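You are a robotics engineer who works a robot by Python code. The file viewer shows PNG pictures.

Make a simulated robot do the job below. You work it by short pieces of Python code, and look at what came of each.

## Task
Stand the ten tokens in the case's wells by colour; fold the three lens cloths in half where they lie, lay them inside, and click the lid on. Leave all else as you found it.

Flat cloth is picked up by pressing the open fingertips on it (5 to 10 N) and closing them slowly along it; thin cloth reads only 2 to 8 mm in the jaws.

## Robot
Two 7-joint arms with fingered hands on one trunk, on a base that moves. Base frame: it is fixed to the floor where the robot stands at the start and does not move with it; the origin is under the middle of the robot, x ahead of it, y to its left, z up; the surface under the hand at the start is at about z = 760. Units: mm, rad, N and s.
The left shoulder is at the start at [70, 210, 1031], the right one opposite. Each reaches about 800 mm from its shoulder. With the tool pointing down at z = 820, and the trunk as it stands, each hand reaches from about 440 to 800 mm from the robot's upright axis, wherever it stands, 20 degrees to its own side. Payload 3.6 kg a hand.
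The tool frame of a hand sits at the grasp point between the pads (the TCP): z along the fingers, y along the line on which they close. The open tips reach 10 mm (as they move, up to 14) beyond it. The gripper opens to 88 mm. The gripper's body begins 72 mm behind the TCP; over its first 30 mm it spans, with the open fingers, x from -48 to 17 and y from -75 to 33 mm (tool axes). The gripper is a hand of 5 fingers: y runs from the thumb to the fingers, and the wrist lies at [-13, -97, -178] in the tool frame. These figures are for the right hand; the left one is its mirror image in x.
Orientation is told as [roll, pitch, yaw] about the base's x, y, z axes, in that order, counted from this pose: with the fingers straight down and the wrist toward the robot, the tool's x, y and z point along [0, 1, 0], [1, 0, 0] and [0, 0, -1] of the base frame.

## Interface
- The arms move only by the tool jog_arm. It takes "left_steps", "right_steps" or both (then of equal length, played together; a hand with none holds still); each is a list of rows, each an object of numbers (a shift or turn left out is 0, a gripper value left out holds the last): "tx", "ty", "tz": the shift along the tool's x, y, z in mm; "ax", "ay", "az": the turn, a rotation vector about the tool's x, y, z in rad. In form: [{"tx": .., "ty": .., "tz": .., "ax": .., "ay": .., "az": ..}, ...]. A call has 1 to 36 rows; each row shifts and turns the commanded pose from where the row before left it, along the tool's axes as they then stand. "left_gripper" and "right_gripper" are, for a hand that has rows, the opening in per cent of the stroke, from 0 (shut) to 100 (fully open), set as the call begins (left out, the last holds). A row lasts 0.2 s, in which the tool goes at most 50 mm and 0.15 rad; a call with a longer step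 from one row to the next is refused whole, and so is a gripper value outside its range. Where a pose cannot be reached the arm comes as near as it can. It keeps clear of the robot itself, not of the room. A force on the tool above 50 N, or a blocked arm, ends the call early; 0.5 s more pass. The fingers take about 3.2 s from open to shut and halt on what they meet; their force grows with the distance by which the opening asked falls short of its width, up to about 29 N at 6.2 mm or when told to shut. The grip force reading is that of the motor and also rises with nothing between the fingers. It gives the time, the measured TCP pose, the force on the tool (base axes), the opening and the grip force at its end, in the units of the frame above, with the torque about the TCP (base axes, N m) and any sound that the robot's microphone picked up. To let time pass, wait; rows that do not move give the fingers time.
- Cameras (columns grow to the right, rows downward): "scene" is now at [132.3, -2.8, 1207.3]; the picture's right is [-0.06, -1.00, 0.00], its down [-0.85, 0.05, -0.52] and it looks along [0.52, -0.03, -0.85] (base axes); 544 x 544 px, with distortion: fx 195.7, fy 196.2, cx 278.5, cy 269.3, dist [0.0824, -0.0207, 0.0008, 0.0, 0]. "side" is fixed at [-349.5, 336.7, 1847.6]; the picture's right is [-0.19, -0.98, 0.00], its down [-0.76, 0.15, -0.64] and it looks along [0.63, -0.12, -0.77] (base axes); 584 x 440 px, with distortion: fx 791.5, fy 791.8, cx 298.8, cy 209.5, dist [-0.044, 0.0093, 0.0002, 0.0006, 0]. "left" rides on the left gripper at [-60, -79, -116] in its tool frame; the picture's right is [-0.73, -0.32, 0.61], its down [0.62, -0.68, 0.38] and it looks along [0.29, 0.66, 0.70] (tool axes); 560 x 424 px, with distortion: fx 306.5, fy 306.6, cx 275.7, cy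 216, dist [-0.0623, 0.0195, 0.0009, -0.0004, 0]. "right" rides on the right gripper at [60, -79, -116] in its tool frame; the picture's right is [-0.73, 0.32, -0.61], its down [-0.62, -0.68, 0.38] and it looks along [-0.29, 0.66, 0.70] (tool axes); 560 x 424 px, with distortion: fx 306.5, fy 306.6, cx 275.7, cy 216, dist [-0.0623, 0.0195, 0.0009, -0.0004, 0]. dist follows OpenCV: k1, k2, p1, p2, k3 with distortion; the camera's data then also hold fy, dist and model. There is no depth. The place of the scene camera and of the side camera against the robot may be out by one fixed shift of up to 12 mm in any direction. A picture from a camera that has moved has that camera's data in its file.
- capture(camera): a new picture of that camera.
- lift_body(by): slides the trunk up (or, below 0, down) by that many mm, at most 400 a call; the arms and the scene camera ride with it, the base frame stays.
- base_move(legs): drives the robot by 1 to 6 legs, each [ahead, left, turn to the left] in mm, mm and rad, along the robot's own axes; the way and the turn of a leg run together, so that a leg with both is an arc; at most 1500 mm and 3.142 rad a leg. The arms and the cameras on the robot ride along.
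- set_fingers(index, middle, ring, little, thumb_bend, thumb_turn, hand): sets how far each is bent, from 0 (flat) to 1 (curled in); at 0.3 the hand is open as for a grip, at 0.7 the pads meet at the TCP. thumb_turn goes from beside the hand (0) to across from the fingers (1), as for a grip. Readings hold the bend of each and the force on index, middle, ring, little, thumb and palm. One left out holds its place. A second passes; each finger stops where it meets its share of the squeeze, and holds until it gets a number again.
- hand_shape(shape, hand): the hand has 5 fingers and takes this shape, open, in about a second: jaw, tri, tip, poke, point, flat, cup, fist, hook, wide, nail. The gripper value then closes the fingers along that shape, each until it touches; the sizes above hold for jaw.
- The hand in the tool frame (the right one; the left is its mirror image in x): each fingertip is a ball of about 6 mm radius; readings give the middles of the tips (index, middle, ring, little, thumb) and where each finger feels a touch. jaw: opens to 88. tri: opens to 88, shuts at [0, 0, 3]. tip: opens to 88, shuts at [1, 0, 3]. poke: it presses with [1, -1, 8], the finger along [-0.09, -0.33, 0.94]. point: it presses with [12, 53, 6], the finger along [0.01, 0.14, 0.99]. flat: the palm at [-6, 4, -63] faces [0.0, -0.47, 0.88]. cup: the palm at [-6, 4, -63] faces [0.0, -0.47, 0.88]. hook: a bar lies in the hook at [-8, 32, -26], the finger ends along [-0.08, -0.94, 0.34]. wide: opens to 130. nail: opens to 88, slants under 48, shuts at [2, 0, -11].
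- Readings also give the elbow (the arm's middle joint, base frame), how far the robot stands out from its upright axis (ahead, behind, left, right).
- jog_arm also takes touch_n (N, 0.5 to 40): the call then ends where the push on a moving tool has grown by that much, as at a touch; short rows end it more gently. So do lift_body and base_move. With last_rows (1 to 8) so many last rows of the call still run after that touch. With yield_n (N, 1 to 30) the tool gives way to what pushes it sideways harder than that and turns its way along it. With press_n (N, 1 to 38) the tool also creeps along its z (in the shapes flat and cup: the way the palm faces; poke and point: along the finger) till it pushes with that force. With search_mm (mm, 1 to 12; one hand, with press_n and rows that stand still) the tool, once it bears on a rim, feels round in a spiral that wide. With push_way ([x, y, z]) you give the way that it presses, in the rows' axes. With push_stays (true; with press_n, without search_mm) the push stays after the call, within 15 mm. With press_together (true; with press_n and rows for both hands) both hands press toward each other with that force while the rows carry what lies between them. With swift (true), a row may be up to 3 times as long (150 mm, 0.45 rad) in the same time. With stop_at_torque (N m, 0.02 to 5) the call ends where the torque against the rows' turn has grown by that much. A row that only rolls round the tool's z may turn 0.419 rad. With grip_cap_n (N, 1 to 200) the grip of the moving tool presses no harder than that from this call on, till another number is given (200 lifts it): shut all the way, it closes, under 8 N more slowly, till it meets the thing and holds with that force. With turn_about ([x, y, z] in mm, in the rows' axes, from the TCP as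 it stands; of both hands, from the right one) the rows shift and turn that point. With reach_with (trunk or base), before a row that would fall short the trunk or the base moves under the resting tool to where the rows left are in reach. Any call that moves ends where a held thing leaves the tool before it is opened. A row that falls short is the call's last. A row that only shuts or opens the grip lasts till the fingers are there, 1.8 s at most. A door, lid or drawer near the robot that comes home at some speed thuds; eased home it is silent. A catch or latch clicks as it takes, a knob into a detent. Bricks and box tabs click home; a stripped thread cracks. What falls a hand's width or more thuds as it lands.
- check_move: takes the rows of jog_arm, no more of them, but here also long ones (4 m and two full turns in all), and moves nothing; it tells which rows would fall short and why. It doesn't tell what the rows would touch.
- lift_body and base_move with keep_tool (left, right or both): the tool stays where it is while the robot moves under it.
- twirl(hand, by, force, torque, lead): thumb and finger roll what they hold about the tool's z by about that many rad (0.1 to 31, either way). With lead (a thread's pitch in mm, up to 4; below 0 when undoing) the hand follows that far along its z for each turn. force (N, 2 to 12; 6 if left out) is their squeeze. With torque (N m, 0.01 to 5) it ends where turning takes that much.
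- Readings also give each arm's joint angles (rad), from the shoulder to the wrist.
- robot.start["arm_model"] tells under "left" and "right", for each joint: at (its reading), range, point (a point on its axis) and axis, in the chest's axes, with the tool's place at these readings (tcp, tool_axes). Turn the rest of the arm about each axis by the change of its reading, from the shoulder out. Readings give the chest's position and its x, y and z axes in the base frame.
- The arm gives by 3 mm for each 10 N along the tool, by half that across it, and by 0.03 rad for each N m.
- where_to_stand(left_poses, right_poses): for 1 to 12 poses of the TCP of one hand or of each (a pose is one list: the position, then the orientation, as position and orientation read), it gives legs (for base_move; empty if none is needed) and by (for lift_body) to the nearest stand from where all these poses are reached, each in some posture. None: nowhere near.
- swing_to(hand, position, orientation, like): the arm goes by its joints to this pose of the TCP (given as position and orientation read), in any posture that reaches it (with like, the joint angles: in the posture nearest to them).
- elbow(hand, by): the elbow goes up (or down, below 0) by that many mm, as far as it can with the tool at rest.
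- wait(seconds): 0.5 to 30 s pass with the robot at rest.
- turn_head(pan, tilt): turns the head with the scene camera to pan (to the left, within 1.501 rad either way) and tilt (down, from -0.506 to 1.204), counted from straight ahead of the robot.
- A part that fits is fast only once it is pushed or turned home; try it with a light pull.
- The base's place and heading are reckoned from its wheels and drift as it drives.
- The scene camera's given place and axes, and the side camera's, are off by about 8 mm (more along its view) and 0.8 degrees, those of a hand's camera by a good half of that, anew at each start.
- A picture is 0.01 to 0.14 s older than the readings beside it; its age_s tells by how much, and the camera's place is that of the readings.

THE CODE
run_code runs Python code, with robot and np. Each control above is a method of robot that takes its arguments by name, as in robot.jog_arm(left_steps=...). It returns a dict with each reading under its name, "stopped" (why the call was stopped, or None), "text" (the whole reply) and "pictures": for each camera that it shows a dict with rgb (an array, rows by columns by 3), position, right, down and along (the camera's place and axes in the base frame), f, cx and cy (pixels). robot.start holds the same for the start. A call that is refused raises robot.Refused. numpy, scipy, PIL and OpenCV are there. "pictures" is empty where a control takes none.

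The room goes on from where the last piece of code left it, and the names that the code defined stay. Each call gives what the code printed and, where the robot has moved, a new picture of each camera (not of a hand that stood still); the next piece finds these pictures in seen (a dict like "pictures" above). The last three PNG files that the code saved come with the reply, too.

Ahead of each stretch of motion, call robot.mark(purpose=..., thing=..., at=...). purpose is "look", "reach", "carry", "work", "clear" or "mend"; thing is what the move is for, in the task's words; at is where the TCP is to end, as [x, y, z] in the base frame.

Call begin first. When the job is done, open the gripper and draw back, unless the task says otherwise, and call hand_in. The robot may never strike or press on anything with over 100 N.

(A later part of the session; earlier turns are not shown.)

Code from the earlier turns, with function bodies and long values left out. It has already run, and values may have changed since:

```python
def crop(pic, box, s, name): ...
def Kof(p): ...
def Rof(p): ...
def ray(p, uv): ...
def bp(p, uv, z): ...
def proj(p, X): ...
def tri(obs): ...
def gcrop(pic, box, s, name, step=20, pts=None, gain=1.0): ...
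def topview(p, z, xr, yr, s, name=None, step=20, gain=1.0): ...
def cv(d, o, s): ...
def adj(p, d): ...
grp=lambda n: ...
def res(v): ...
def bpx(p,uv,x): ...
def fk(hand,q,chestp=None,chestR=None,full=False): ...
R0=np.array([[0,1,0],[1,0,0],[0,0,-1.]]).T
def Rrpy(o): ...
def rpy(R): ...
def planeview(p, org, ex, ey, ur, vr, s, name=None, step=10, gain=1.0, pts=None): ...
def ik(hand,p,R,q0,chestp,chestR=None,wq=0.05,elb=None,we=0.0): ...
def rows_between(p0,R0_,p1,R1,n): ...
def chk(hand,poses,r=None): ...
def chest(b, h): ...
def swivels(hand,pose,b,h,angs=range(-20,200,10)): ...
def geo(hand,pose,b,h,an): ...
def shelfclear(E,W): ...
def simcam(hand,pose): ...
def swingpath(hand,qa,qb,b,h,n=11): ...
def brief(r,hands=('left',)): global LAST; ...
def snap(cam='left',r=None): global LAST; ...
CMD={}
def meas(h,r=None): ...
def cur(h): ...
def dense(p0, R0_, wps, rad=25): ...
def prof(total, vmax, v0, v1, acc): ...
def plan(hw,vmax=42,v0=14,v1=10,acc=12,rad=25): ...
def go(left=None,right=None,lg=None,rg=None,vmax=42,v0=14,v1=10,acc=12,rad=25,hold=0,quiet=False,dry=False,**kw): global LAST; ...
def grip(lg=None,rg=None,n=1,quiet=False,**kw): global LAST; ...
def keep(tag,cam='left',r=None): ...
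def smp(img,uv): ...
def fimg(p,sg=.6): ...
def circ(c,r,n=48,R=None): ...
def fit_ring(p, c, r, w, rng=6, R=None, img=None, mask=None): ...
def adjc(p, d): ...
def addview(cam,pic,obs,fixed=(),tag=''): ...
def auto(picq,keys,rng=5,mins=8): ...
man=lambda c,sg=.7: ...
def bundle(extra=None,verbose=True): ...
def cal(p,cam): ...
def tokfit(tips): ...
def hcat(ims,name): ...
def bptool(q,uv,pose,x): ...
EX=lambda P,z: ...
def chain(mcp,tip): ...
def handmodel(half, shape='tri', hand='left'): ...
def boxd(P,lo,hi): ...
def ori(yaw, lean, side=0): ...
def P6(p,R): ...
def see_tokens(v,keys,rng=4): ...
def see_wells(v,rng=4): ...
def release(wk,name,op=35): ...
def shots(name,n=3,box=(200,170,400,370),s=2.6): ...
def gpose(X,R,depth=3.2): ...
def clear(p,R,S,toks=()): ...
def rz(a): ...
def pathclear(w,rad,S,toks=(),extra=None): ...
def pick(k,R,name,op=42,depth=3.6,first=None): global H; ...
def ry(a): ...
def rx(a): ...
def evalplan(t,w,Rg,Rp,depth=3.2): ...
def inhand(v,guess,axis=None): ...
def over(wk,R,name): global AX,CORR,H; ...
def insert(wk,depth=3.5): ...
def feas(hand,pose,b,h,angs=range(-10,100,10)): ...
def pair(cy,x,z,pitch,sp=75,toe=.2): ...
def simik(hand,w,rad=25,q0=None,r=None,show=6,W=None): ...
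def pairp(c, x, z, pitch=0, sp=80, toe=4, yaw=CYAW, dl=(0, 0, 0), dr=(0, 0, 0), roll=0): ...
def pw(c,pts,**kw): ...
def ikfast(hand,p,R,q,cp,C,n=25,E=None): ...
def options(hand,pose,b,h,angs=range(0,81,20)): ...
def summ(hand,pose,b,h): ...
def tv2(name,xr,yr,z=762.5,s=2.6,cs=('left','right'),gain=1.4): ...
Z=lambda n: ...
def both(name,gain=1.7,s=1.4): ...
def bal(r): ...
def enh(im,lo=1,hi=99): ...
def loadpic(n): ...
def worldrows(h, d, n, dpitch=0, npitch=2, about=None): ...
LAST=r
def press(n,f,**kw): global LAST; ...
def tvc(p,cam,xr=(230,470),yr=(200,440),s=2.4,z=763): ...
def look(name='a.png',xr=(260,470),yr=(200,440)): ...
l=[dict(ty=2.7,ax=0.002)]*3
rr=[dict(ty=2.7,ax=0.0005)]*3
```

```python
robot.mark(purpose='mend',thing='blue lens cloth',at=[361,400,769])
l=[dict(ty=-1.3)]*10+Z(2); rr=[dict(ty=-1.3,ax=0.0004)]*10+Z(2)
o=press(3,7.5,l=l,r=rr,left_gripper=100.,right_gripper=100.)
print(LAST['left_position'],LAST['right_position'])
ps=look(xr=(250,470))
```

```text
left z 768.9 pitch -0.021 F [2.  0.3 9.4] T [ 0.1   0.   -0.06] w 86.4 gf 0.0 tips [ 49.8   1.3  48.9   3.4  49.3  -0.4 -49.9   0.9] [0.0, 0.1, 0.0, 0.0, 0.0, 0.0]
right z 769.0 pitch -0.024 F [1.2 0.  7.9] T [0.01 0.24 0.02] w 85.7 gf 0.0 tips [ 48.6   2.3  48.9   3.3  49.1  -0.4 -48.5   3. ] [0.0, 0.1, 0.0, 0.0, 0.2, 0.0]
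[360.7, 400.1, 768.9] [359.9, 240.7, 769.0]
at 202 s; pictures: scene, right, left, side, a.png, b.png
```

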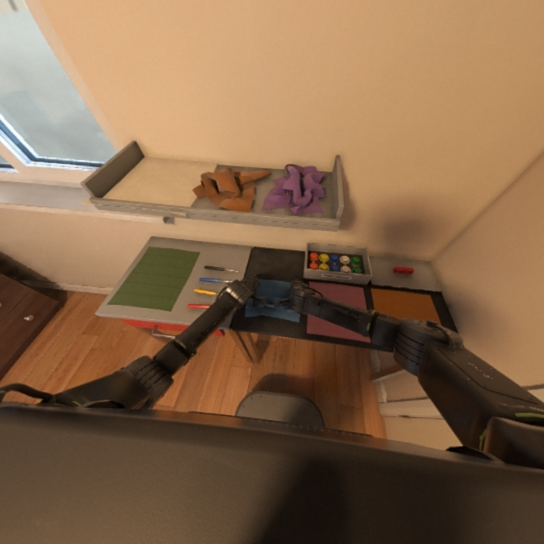

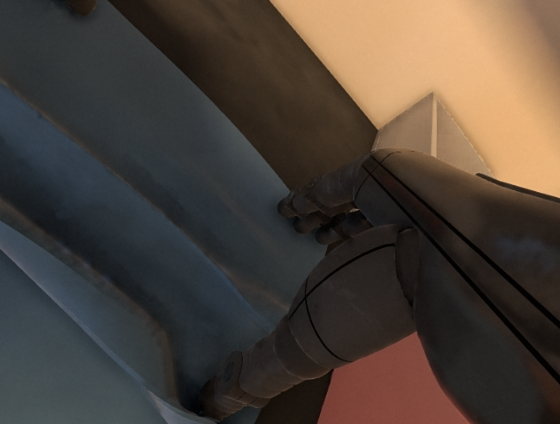

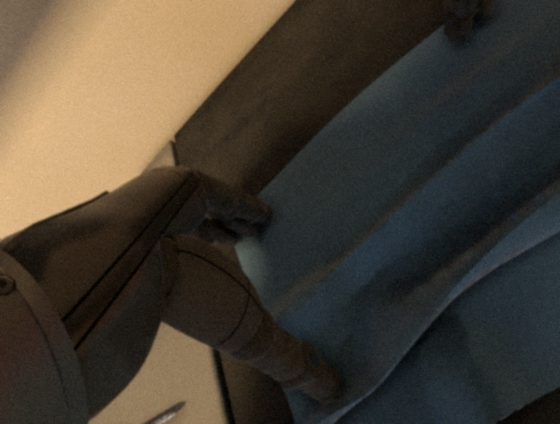

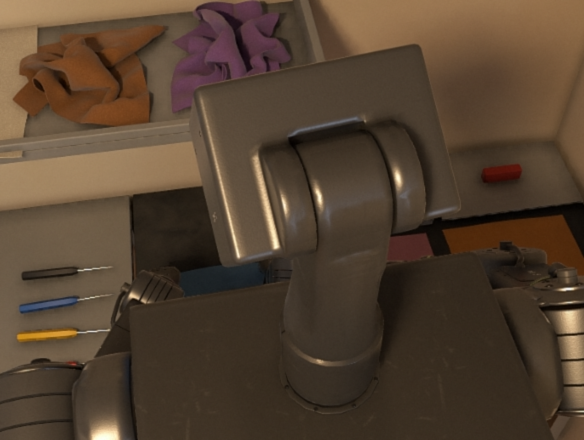

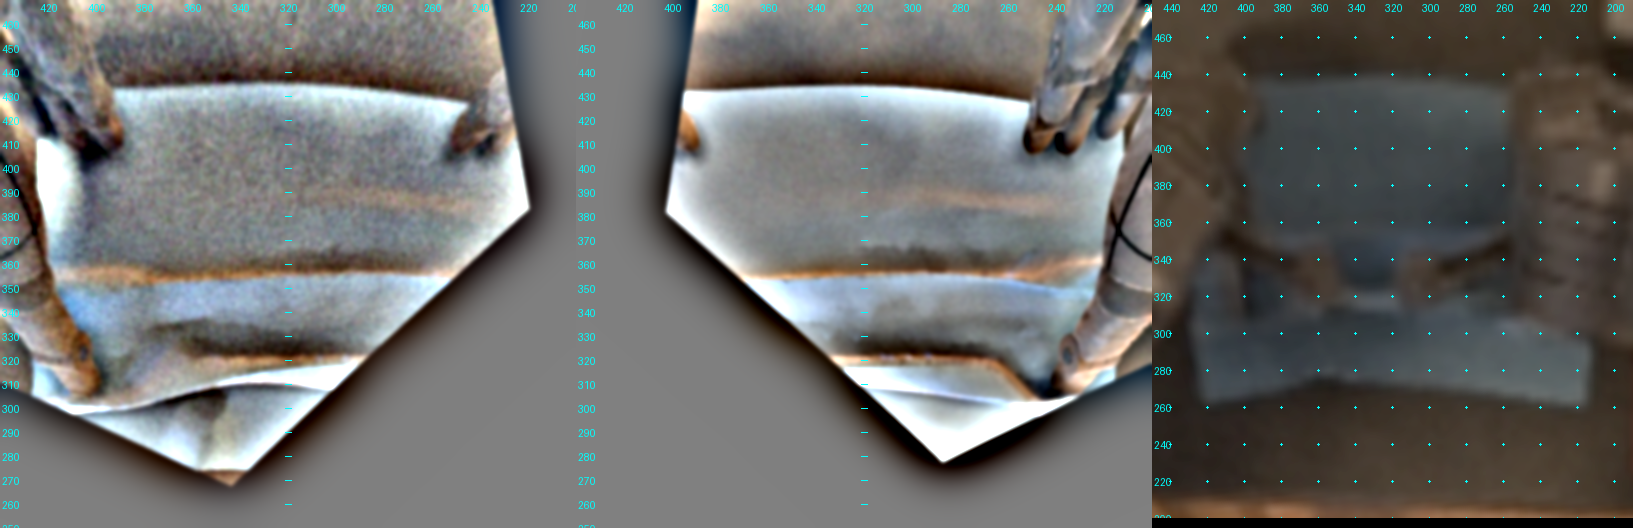

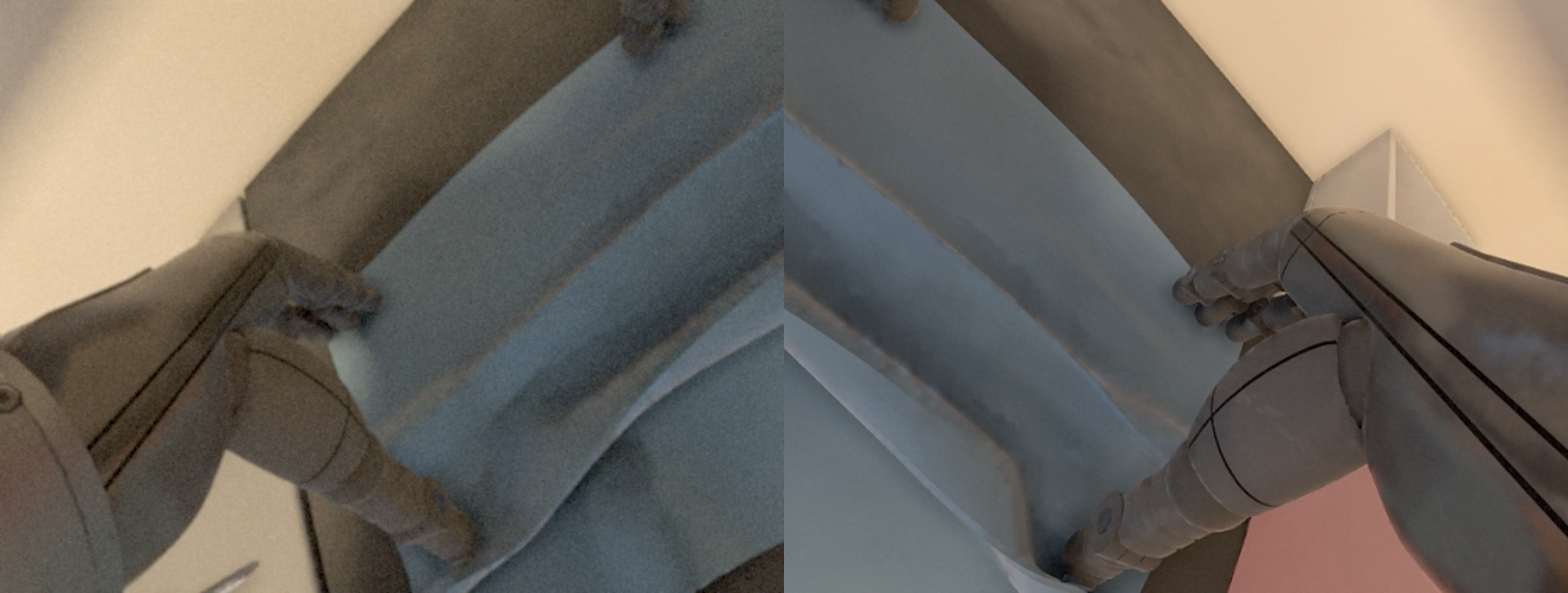

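```python
def thumbpose(h,x,y,z,pitch,toe=4,yaw=0,ty=-50.,tz=1.5):
    R=rz(yaw)@ry(pitch)@rz(-toe if h=='left' else toe)@R0
    return P6(np.array([x,y,z])-R@np.array([0,ty,tz]),R)
def tw(pts,ys=(402,238),**kw):
    return {h:[thumbpose(h,(p[0][i] if np.ndim(p[0]) else p[0]),ys[i],p[1],p[2],**kw) for p in pts] for i,h in enumerate(('left','right'))}
CMD.clear()
for h in ('left','right'):
    p,R=meas(h); print(h,p+R@np.array(LAST[h+'_fingertips'][4]))
w=tw([(314,795,3),(283,795,8),(283,771,8)])
go(**w,dry=True); go(**tw([(314,795,3),(283,795,8),(283,771,8),(221,767,8)]),dry=True)
robot.mark(purpose='mend',thing='blue lens cloth',at=[270,400,775])
r=go(**w,vmax=14,v0=8,v1=4,acc=5,rad=8)
B0={h:(np.array(r[h+'_contact_force']),np.array(r[h+'_wrist_torque'])) for h in ('left','right')}
o=press(3,5,l=[dict(tz=1.5)]*2+Z(3),r=[dict(tz=1.5)]*2+Z(3))
ps=look(xr=(230,450))
```

```text
left [310.9 403.2 767. ]
right [311.6 236.8 764.8]
5 rows every row is in reach
left fingertips at the last pose, as now bent (base frame): [[381.0, 390.0, 780.0], [381.0, 405.0, 779.0], [382.0, 418.0, 782.0], [378.0, 432.0, 798.0], [282.0, 403.0, 767.0]]
right fingertips at the last pose, as now bent (base frame): [[381.0, 249.0, 781.0], [383.0, 235.0, 779.0], [384.0, 221.0, 783.0], [381.0, 207.0, 799.0], [285.0, 237.0, 767.0]]
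6 rows every row is in reach
left fingertips at the last pose, as now bent (base frame): [[319.0, 391.0, 776.0], [319.0, 405.0, 775.0], [320.0, 418.0, 778.0], [316.0, 432.0, 794.0], [220.0, 403.0, 763.0]]
right fingertips at the last pose, as now bent (base frame): [[319.0, 249.0, 777.0], [321.0, 235.0, 775.0], [322.0, 221.0, 779.0], [319.0, 207.0, 795.0], [223.0, 238.0, 763.0]]
t 203.7 stopped=None
 left p [330.8, 399.3, 775.7] o [0.007, -0.138, -0.072] F [0.3, 0.0, 0.6] T [-0.01, 0.06, -0.05] w 83.5 gf 0.1 ff [0.0, 0.0, 0.0, 0.1, 0.0, 0.0]
   q [0.037, 0.33, -0.552, 1.614, -0.164, -0.803, 0.672] elb [-41.0, 559.0, 996.0]
 right p [332.6, 240.3, 776.4] o [-0.014, -0.134, 0.068] F [0.5, 0.5, 1.1] T [-0.07, 0.14, -0.03] w 87.8 gf 0.1 ff [0.0, 0.0, 0.0, 0.0, 0.0, 0.0]
   q [0.639, 0.354, -1.497, 1.466, -0.131, -1.07, 1.503] elb [103.0, -26.0, 1052.0]
  left joints allow a turn about the tool's z of: [1.047, -0.873] | right joints allow a turn about the tool's z of: [0.524, -2.618]
left z 774.1 pitch -0.131 F [-0.3  0.7  3.9] T [-0.03  0.12 -0.02] w 87.8 gf 0.2 tips [ 49.8   1.3  50.    3.4  49.3  -0.4 -51.    1.8] [0.0, 0.0, 0.0, 0.1, 0.2, 0.0]
right z 774.5 pitch -0.134 F [ 0.3 -0.1  4.9] T [0.  0.2 0. ] w 87.8 gf 0.2 tips [ 48.6   2.3  50.    3.2  49.1  -0.4 -51.1   1. ] [0.0, 0.0, 0.0, 0.0, 0.1, 0.0]
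at 205 s; pictures: scene, right, left, side, a.png, b.png
```

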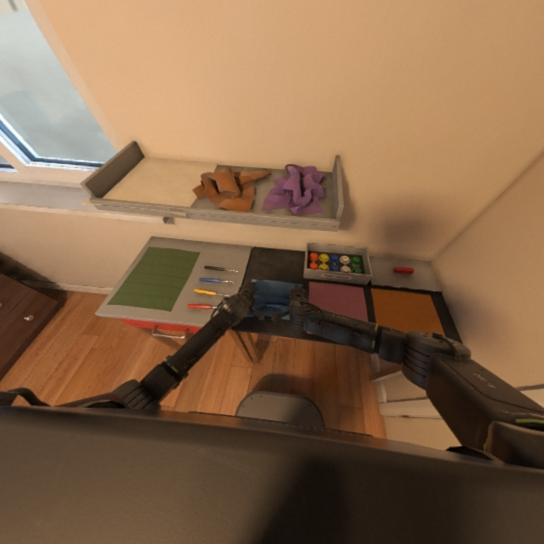

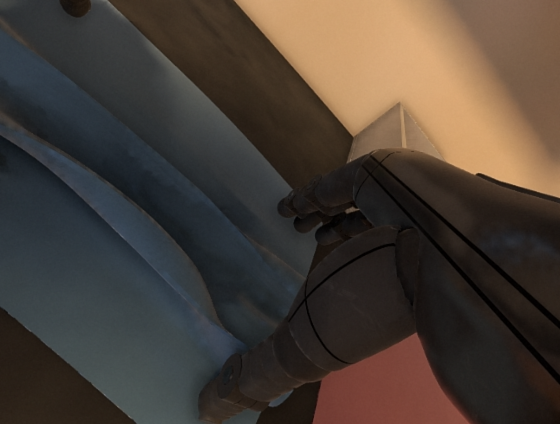

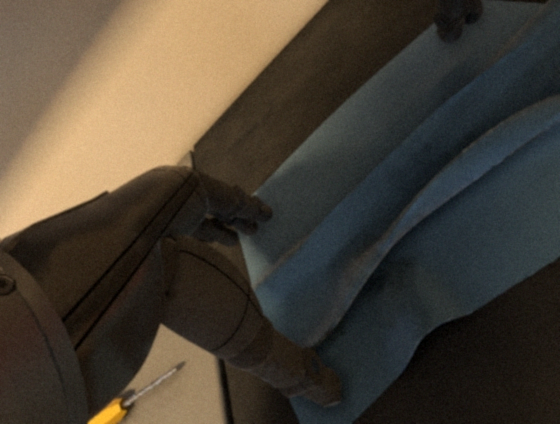

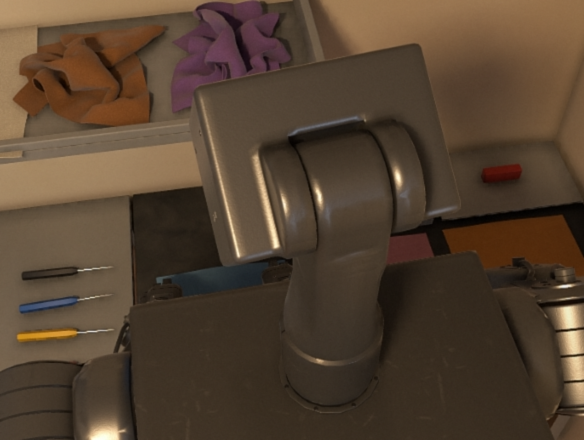

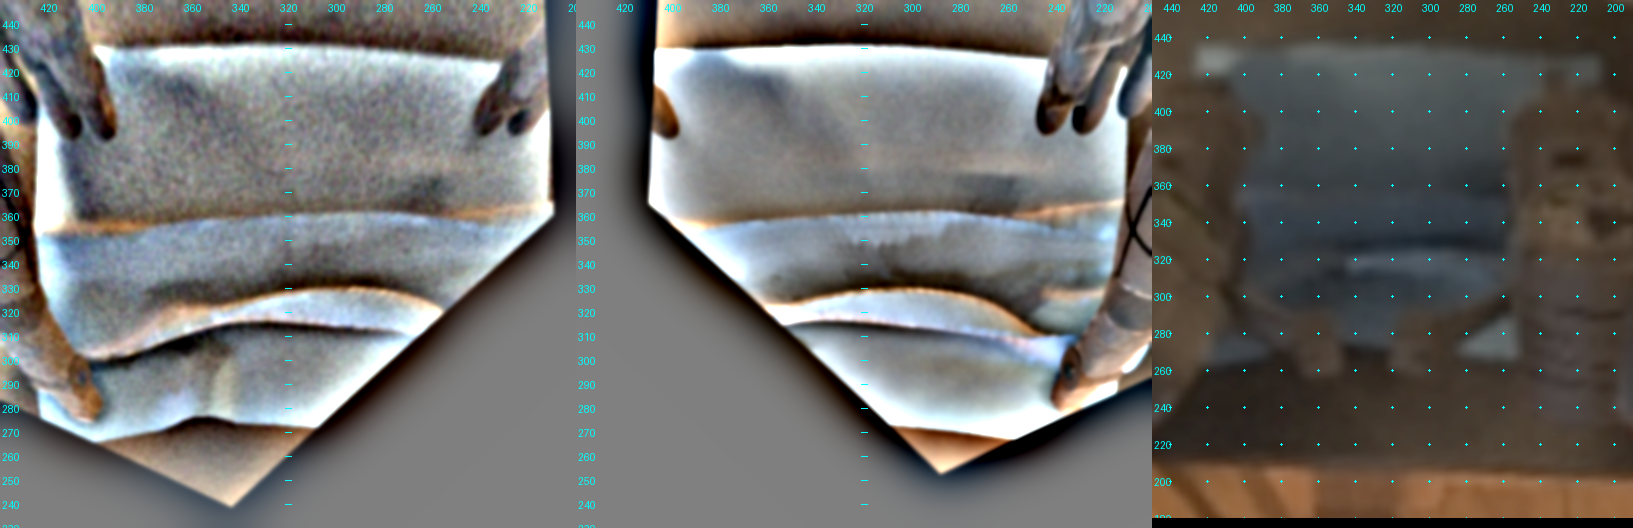

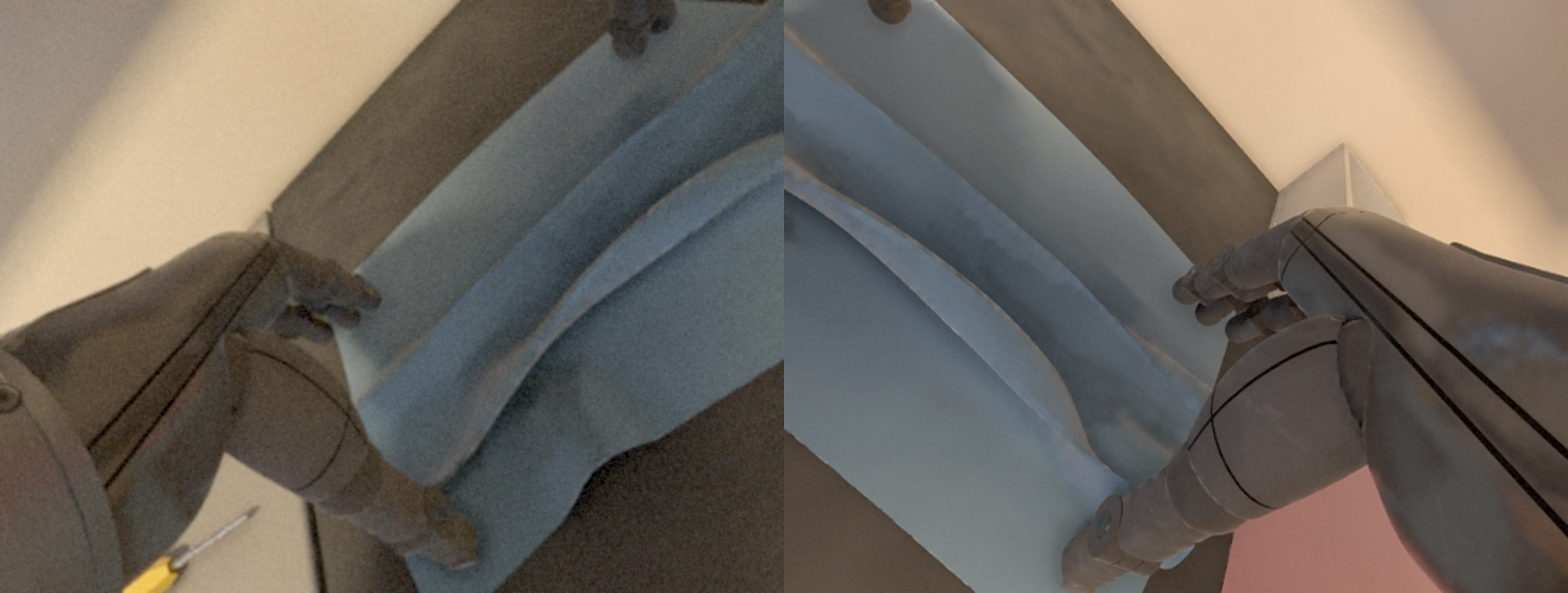

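```python
o=press(3,5,l=worldrows('left',(-60,0,0),9),r=worldrows('right',(-61,0,0),9))
for h in ('left','right'):
    p,R=meas(h); print(h,p+R@np.array(LAST[h+'_fingertips'][4]))
ps=look(xr=(200,450))
```

```text
left z 773.6 pitch -0.127 F [ 6.4  1.2 13.7] T [-0.03  0.54 -0.08] w 82.8 gf 0.1 tips [ 49.8   1.3  50.    3.4  49.3  -0.4 -45.4   2.4] [0.1, 0.0, 0.1, 0.0, 0.2, 0.1]
right z 774.6 pitch -0.131 F [ 7.1  0.1 10.9] T [0.   0.44 0.  ] w 81.4 gf 0.0 tips [ 48.6   2.3  50.    3.2  49.1  -0.4 -46.2   2. ] [0.1, 0.1, 0.0, 0.0, 0.2, 0.0]
left [228.9 399.1 765.5]
right [229.5 236.9 766.6]
at 208 s; pictures: scene, right, left, side, a.png, b.png
```

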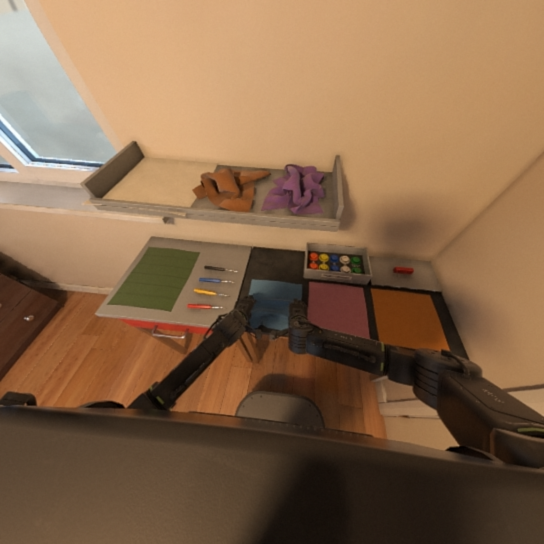

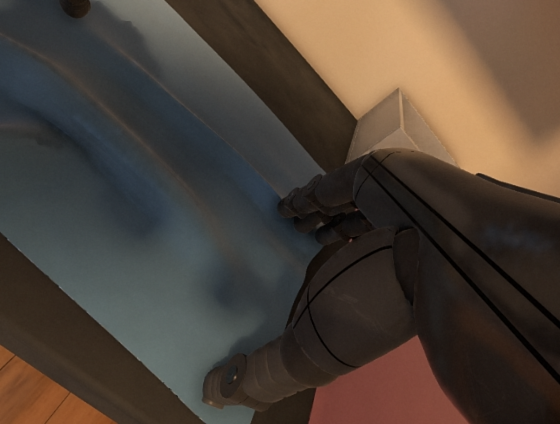

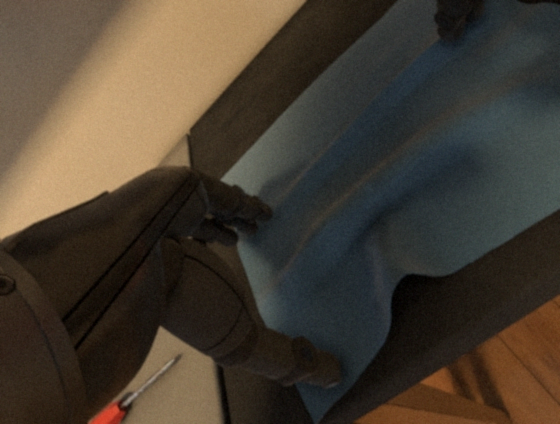

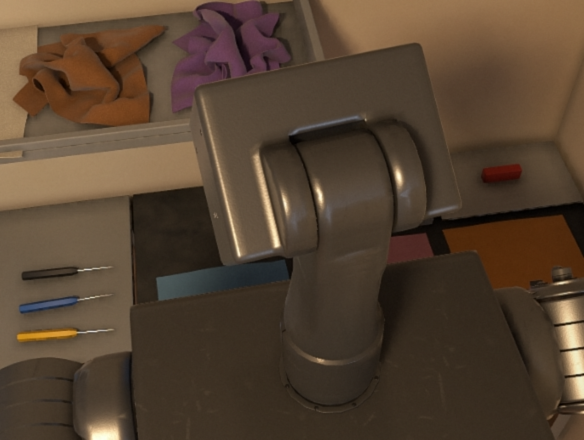

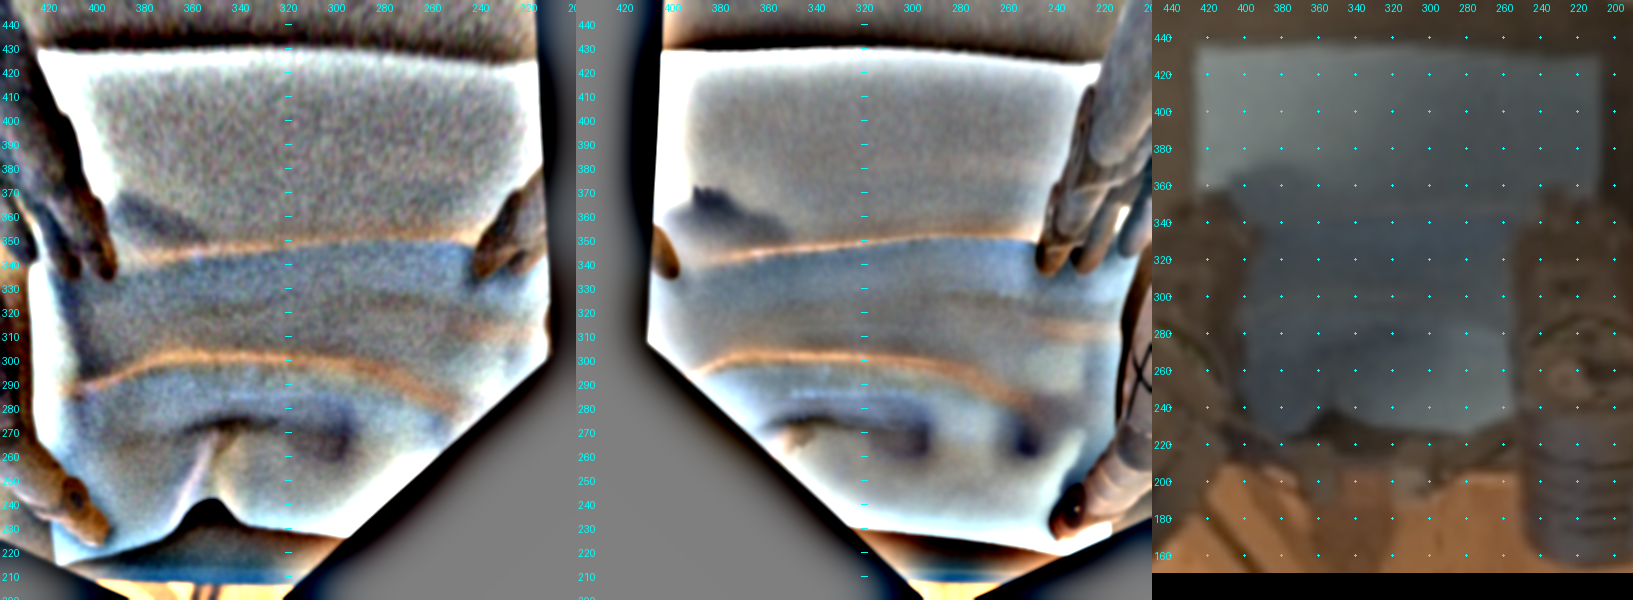

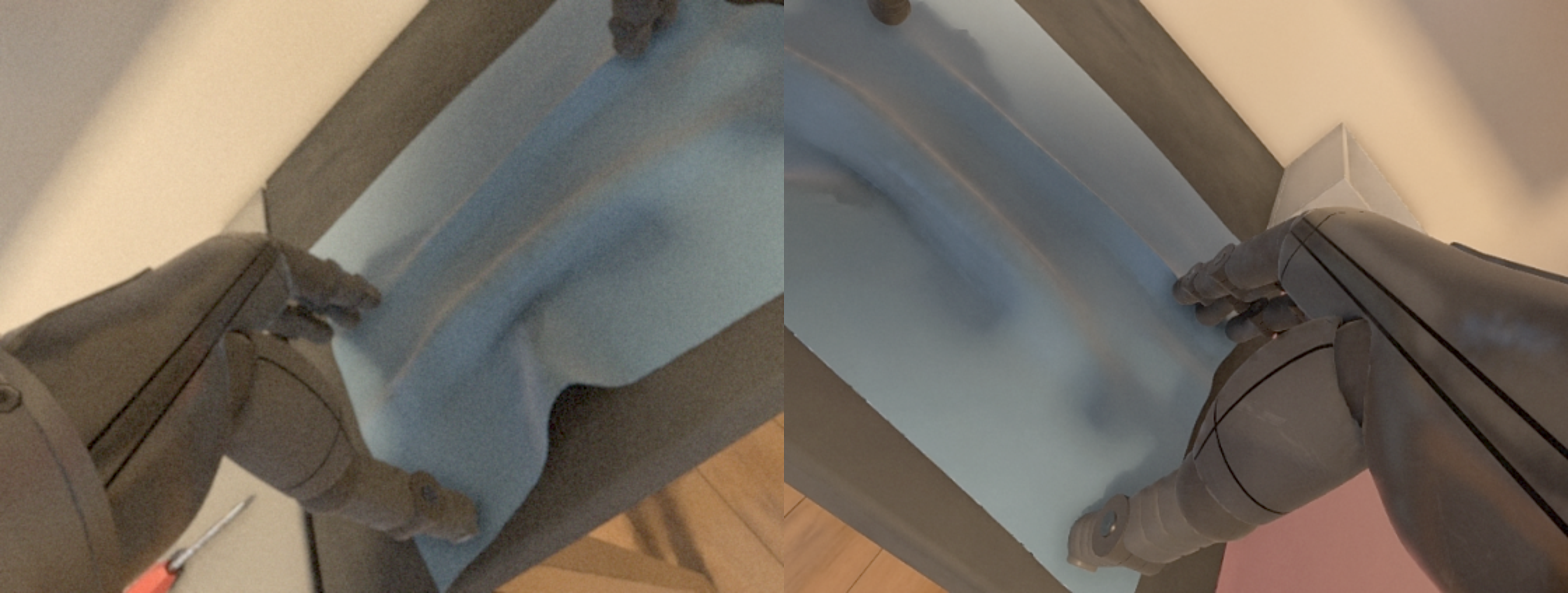

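```python
o=press(3,5,l=worldrows('left',(-9,8,1.5),3),r=worldrows('right',(-10,-3,1.0),3))
for h in ('left','right'):
    p,R=meas(h); print(h,p+R@np.array(LAST[h+'_fingertips'][4]))
ps=look(xr=(200,450))
```

```text
left z 771.8 pitch -0.136 F [-1.2  0.   0.8] T [-0.01  0.04  0.02] w 87.8 gf 0.1 tips [ 49.8   1.3  50.    3.4  49.3  -0.4 -53.7  -0.2] [0.0, 0.1, 0.0, 0.0, 0.1, 0.0]
right z 772.7 pitch -0.138 F [-1.7  0.1  0.9] T [ 0.01  0.11 -0.01] w 87.8 gf 0.1 tips [ 48.6   2.3  50.    3.2  49.1  -0.4 -54.3  -1.4] [0.0, 0.0, 0.0, 0.2, 0.5, 0.0]
left [208.7 408.1 764.7]
right [207.1 234.1 766.6]
at 209 s; pictures: scene, right, left, side, a.png, b.png
```

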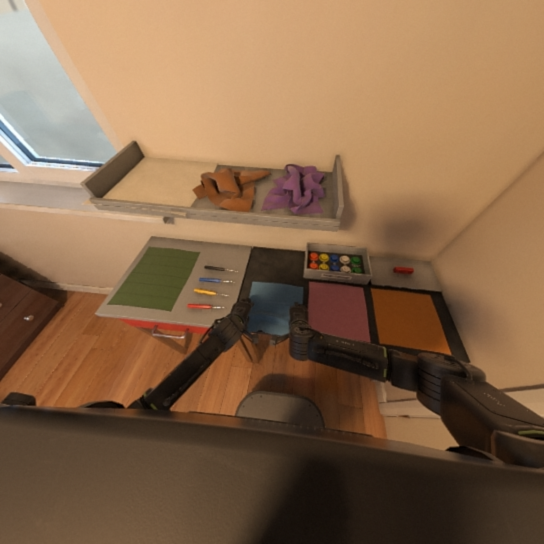

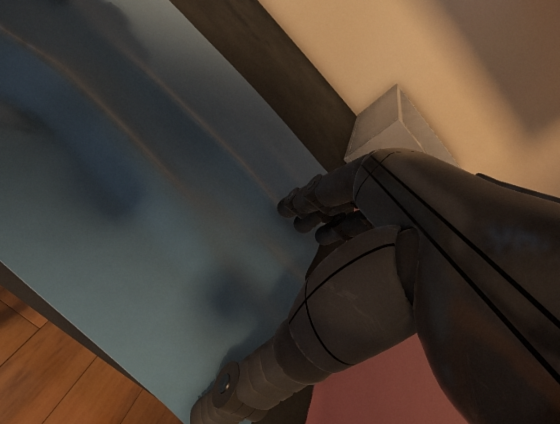

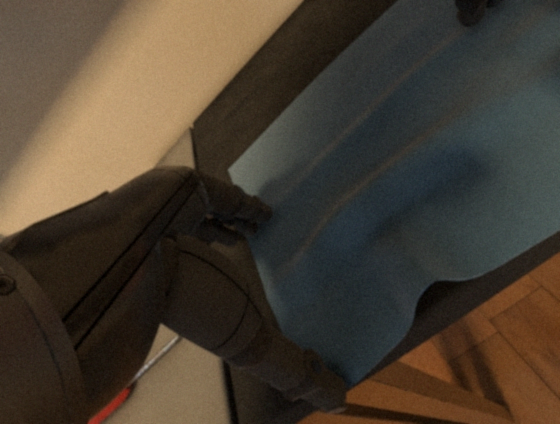

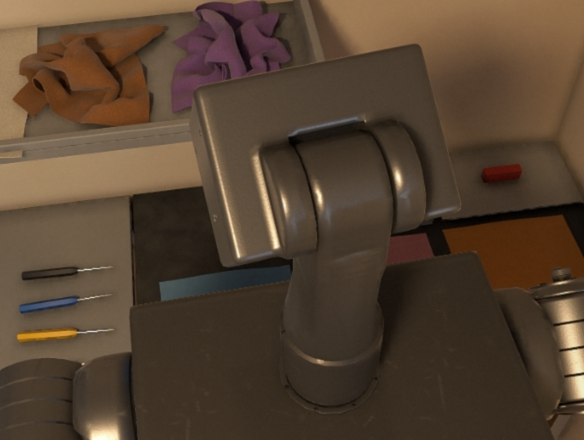

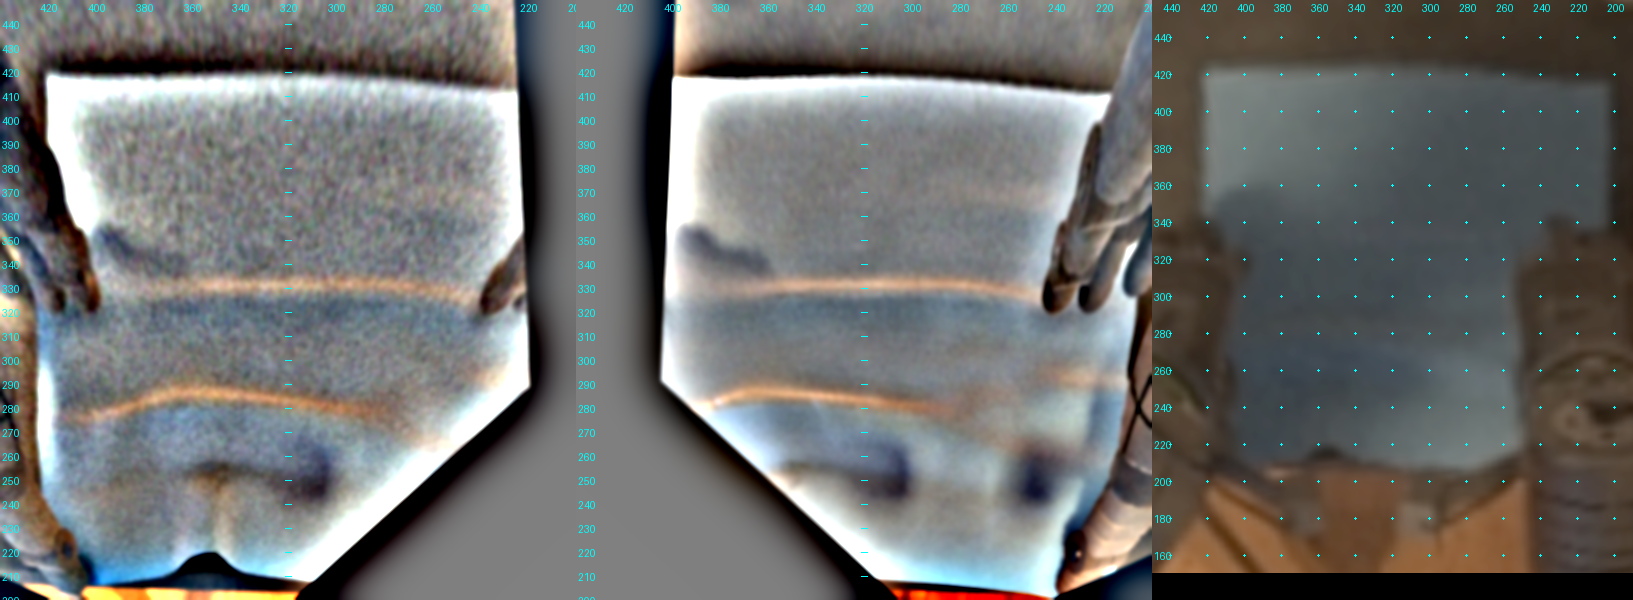

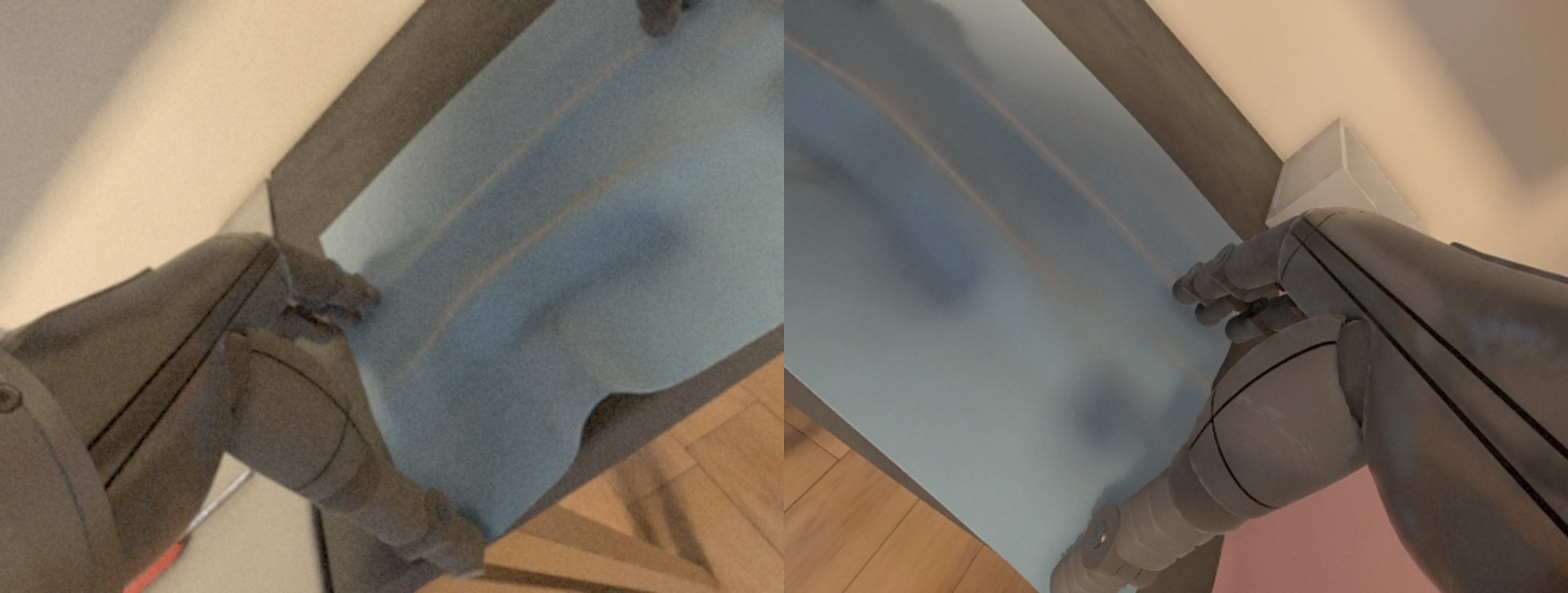

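```python
CMD.clear(); CB=np.array([305.,313.]); YB=-1.9
w=pw(CB,[(-44,792,6.5),(17,786,1.2),(18,773,1.2)],yaw=YB)
go(**w,dry=True)
robot.mark(purpose='reach',thing='blue lens cloth',at=[325,393,768])
r=go(**w,vmax=18,v0=8,v1=4,acc=6,rad=10,grip_cap_n=13)
B0={h:(np.array(r[h+'_contact_force']),np.array(r[h+'_wrist_torque'])) for h in ('left','right')}
o=press(3,8.5,l=[dict(tz=1.5)]*3+Z(3),r=[dict(tz=1.5)]*3+Z(3))
def thumbs():
    o={}
    for h in ('left','right'):
        p,R=meas(h); T=p+np.array(LAST[h+'_fingertips'])@R.T; o[h]=T; print(h,'TCP',p,'thumb',T[4],'index',T[0],'middle',T[1])
    return o
T=thumbs()
ps=look(xr=(220,440))
```

```text
5 rows every row is in reach
left fingertips at the last pose, as now bent (base frame): [[376.0, 382.0, 771.0], [377.0, 396.0, 770.0], [379.0, 410.0, 773.0], [377.0, 423.0, 789.0], [274.0, 396.0, 771.0]]
right fingertips at the last pose, as now bent (base frame): [[371.0, 239.0, 772.0], [372.0, 225.0, 771.0], [373.0, 211.0, 774.0], [371.0, 197.0, 790.0], [267.0, 231.0, 771.0]]
t 211.0 stopped=None
 left p [326.2, 392.4, 772.7] o [0.005, -0.024, -0.105] F [0.4, 0.7, 0.9] T [-0.07, 0.08, -0.07] w 87.8 gf 0.2 ff [0.0, 0.0, 0.1, 0.1, 0.0, 0.0]
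   q [0.089, 0.325, -0.567, 1.597, -0.028, -0.908, 0.572] elb [-26.0, 557.0, 997.0]
 right p [321.7, 232.1, 772.6] o [-0.003, -0.021, 0.038] F [0.5, 0.3, 0.9] T [-0.07, 0.14, -0.01] w 87.1 gf 0.1 ff [0.0, 0.1, 0.1, 0.0, 0.1, 0.0]
   q [0.625, 0.368, -1.44, 1.485, 0.007, -1.093, 1.414] elb [100.0, -30.0, 1052.0]
  left joints allow a turn about the tool's z of: [2.443, -1.047] | right joints allow a turn about the tool's z of: [0.524, -1.222]
left z 768.5 pitch -0.024 F [-2.3  1.3  8.6] T [ 0.05 -0.13 -0.06] w 82.8 gf 0.0 tips [ 49.8   1.3  50.    3.4  49.3  -0.4 -50.8   1.3] [0.0, 0.1, 0.1, 0.0, 0.1, 0.0]
right z 768.4 pitch -0.026 F [-1.1 -0.8  8.1] T [-0.01 -0.12  0.1 ] w 82.8 gf 0.1 tips [ 48.6   2.3  50.3   4.   49.1  -0.4 -51.    0.9] [0.0, 0.0, 0.0, 0.0, 0.5, 0.1]
left TCP [327.  392.2 768.5] thumb [276.7 398.8 766. ] index [376.1 382.8 768.4] middle [377.8 396.2 766.3]
right TCP [321.7 232.9 768.4] thumb [270.8 230.1 766.2] index [370.1 239.1 767.3] middle [372.4 224.9 765.8]
at 213 s; pictures: scene, right, left, side, a.png, b.png
```

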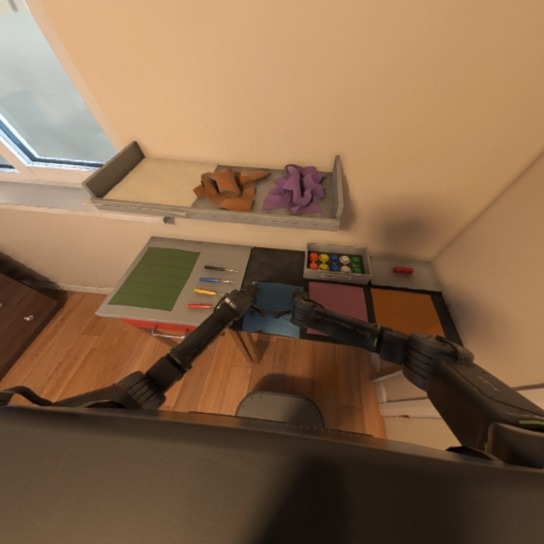

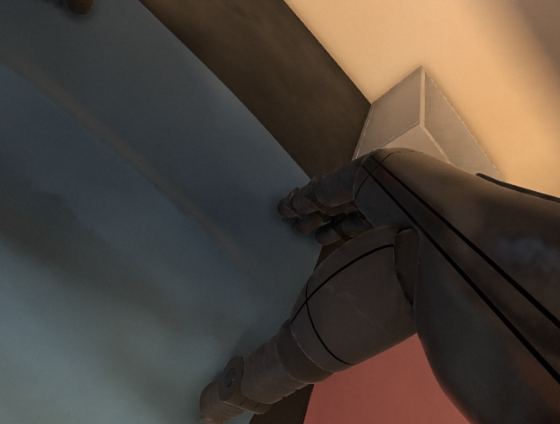

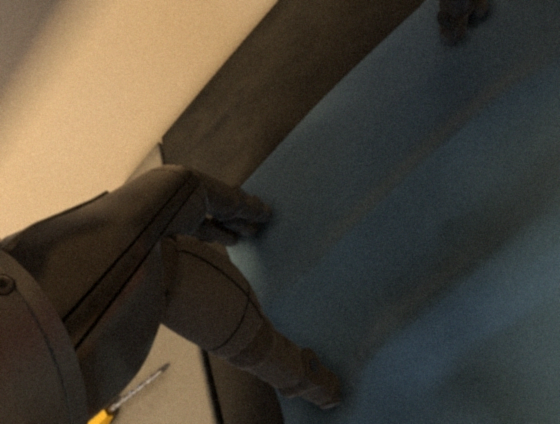

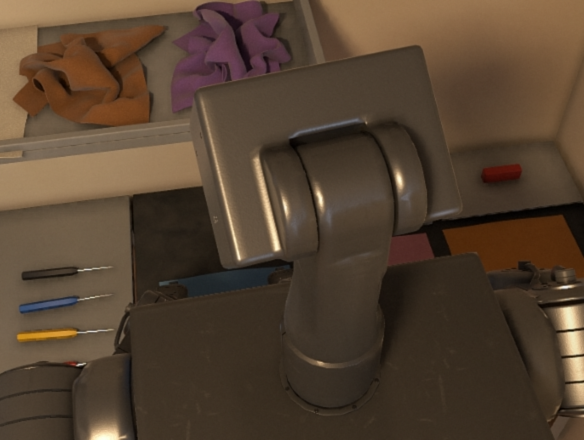

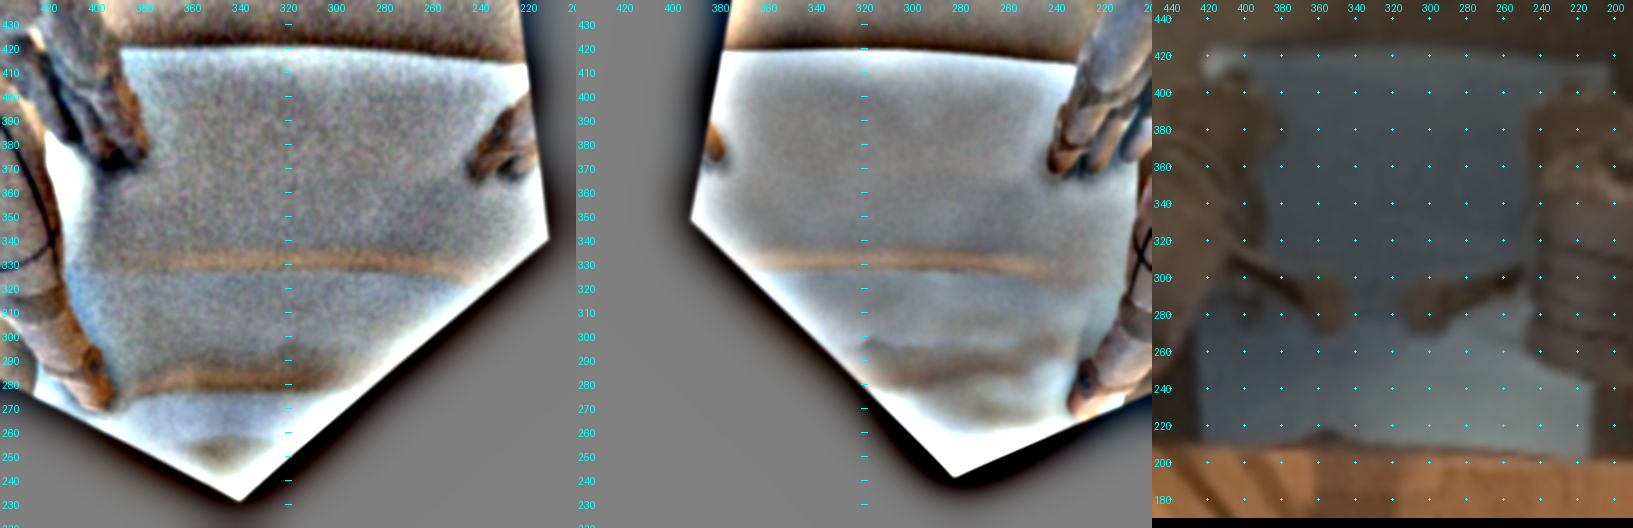

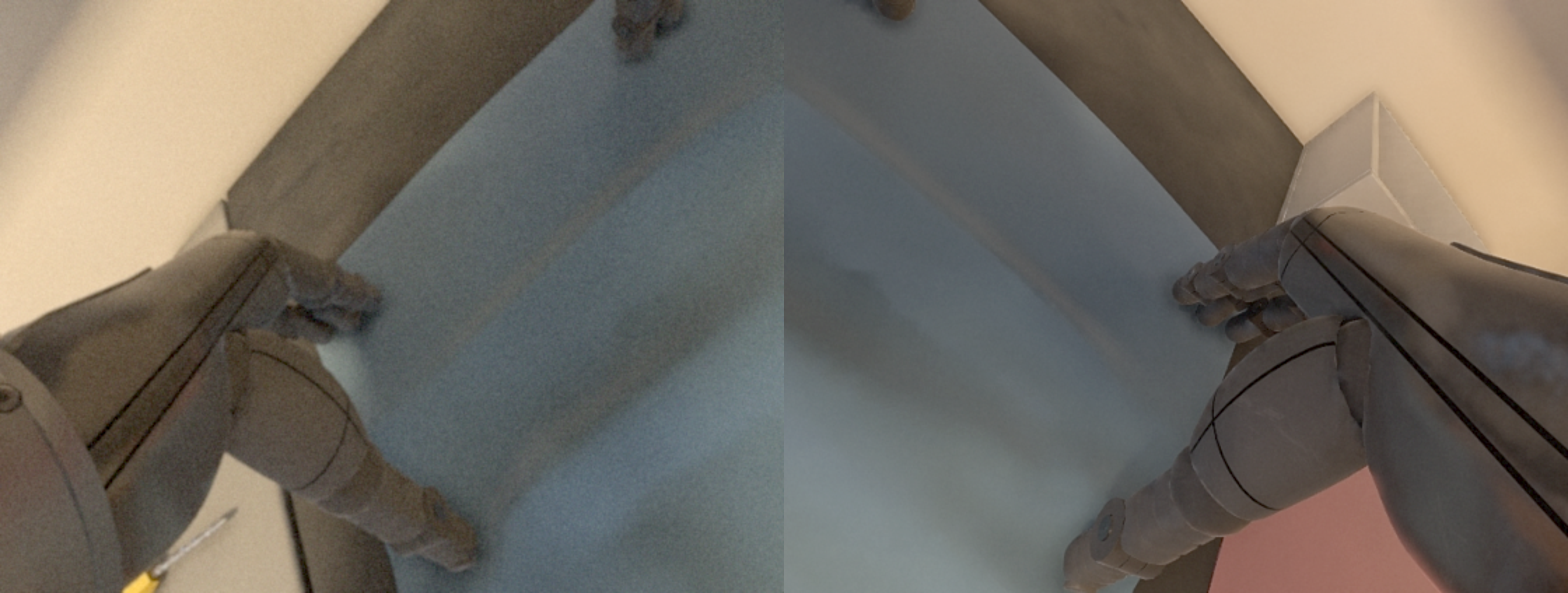

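```python
robot.mark(purpose='work',thing='blue lens cloth',at=[334,392,769])
l=[dict(ty=2.4,ax=-0.001)]*3; rr=[dict(ty=2.4,ax=-0.001)]*3
o=press(3,8,l=l,r=rr,left_gripper=85.,right_gripper=85.)
T=thumbs()
ps=look(xr=(220,440))
```

```text
left z 770.0 pitch -0.017 F [-4.9  0.7 10.2] T [-0.01  0.35 -0.01] w 71.6 gf 4.5 tips [ 36.1   4.5  42.1   4.   39.8   0.7 -39.5   3.5] [0.1, 0.0, 0.0, 0.0, 0.3, 0.0]
right z 770.6 pitch -0.016 F [-5.5 -0.1 10.9] T [ 0.    0.15 -0.04] w 74.9 gf 7.2 tips [ 34.1   5.4  41.8   4.6  41.4   0.1 -37.7   3.3] [0.5, 0.1, 0.0, 0.0, 0.2, 0.0]
left TCP [331.  391.3 770. ] thumb [291.8 395.7 765.8] index [366.4 382.5 766.1] middle [373.9 396.4 766.7]
right TCP [326.5 233.  770.6] thumb [288.9 230.9 766.7] index [360.5 239.  765.7] middle [368.7 225.8 766.7]
at 214 s; pictures: scene, right, left, side, a.png, b.png
```

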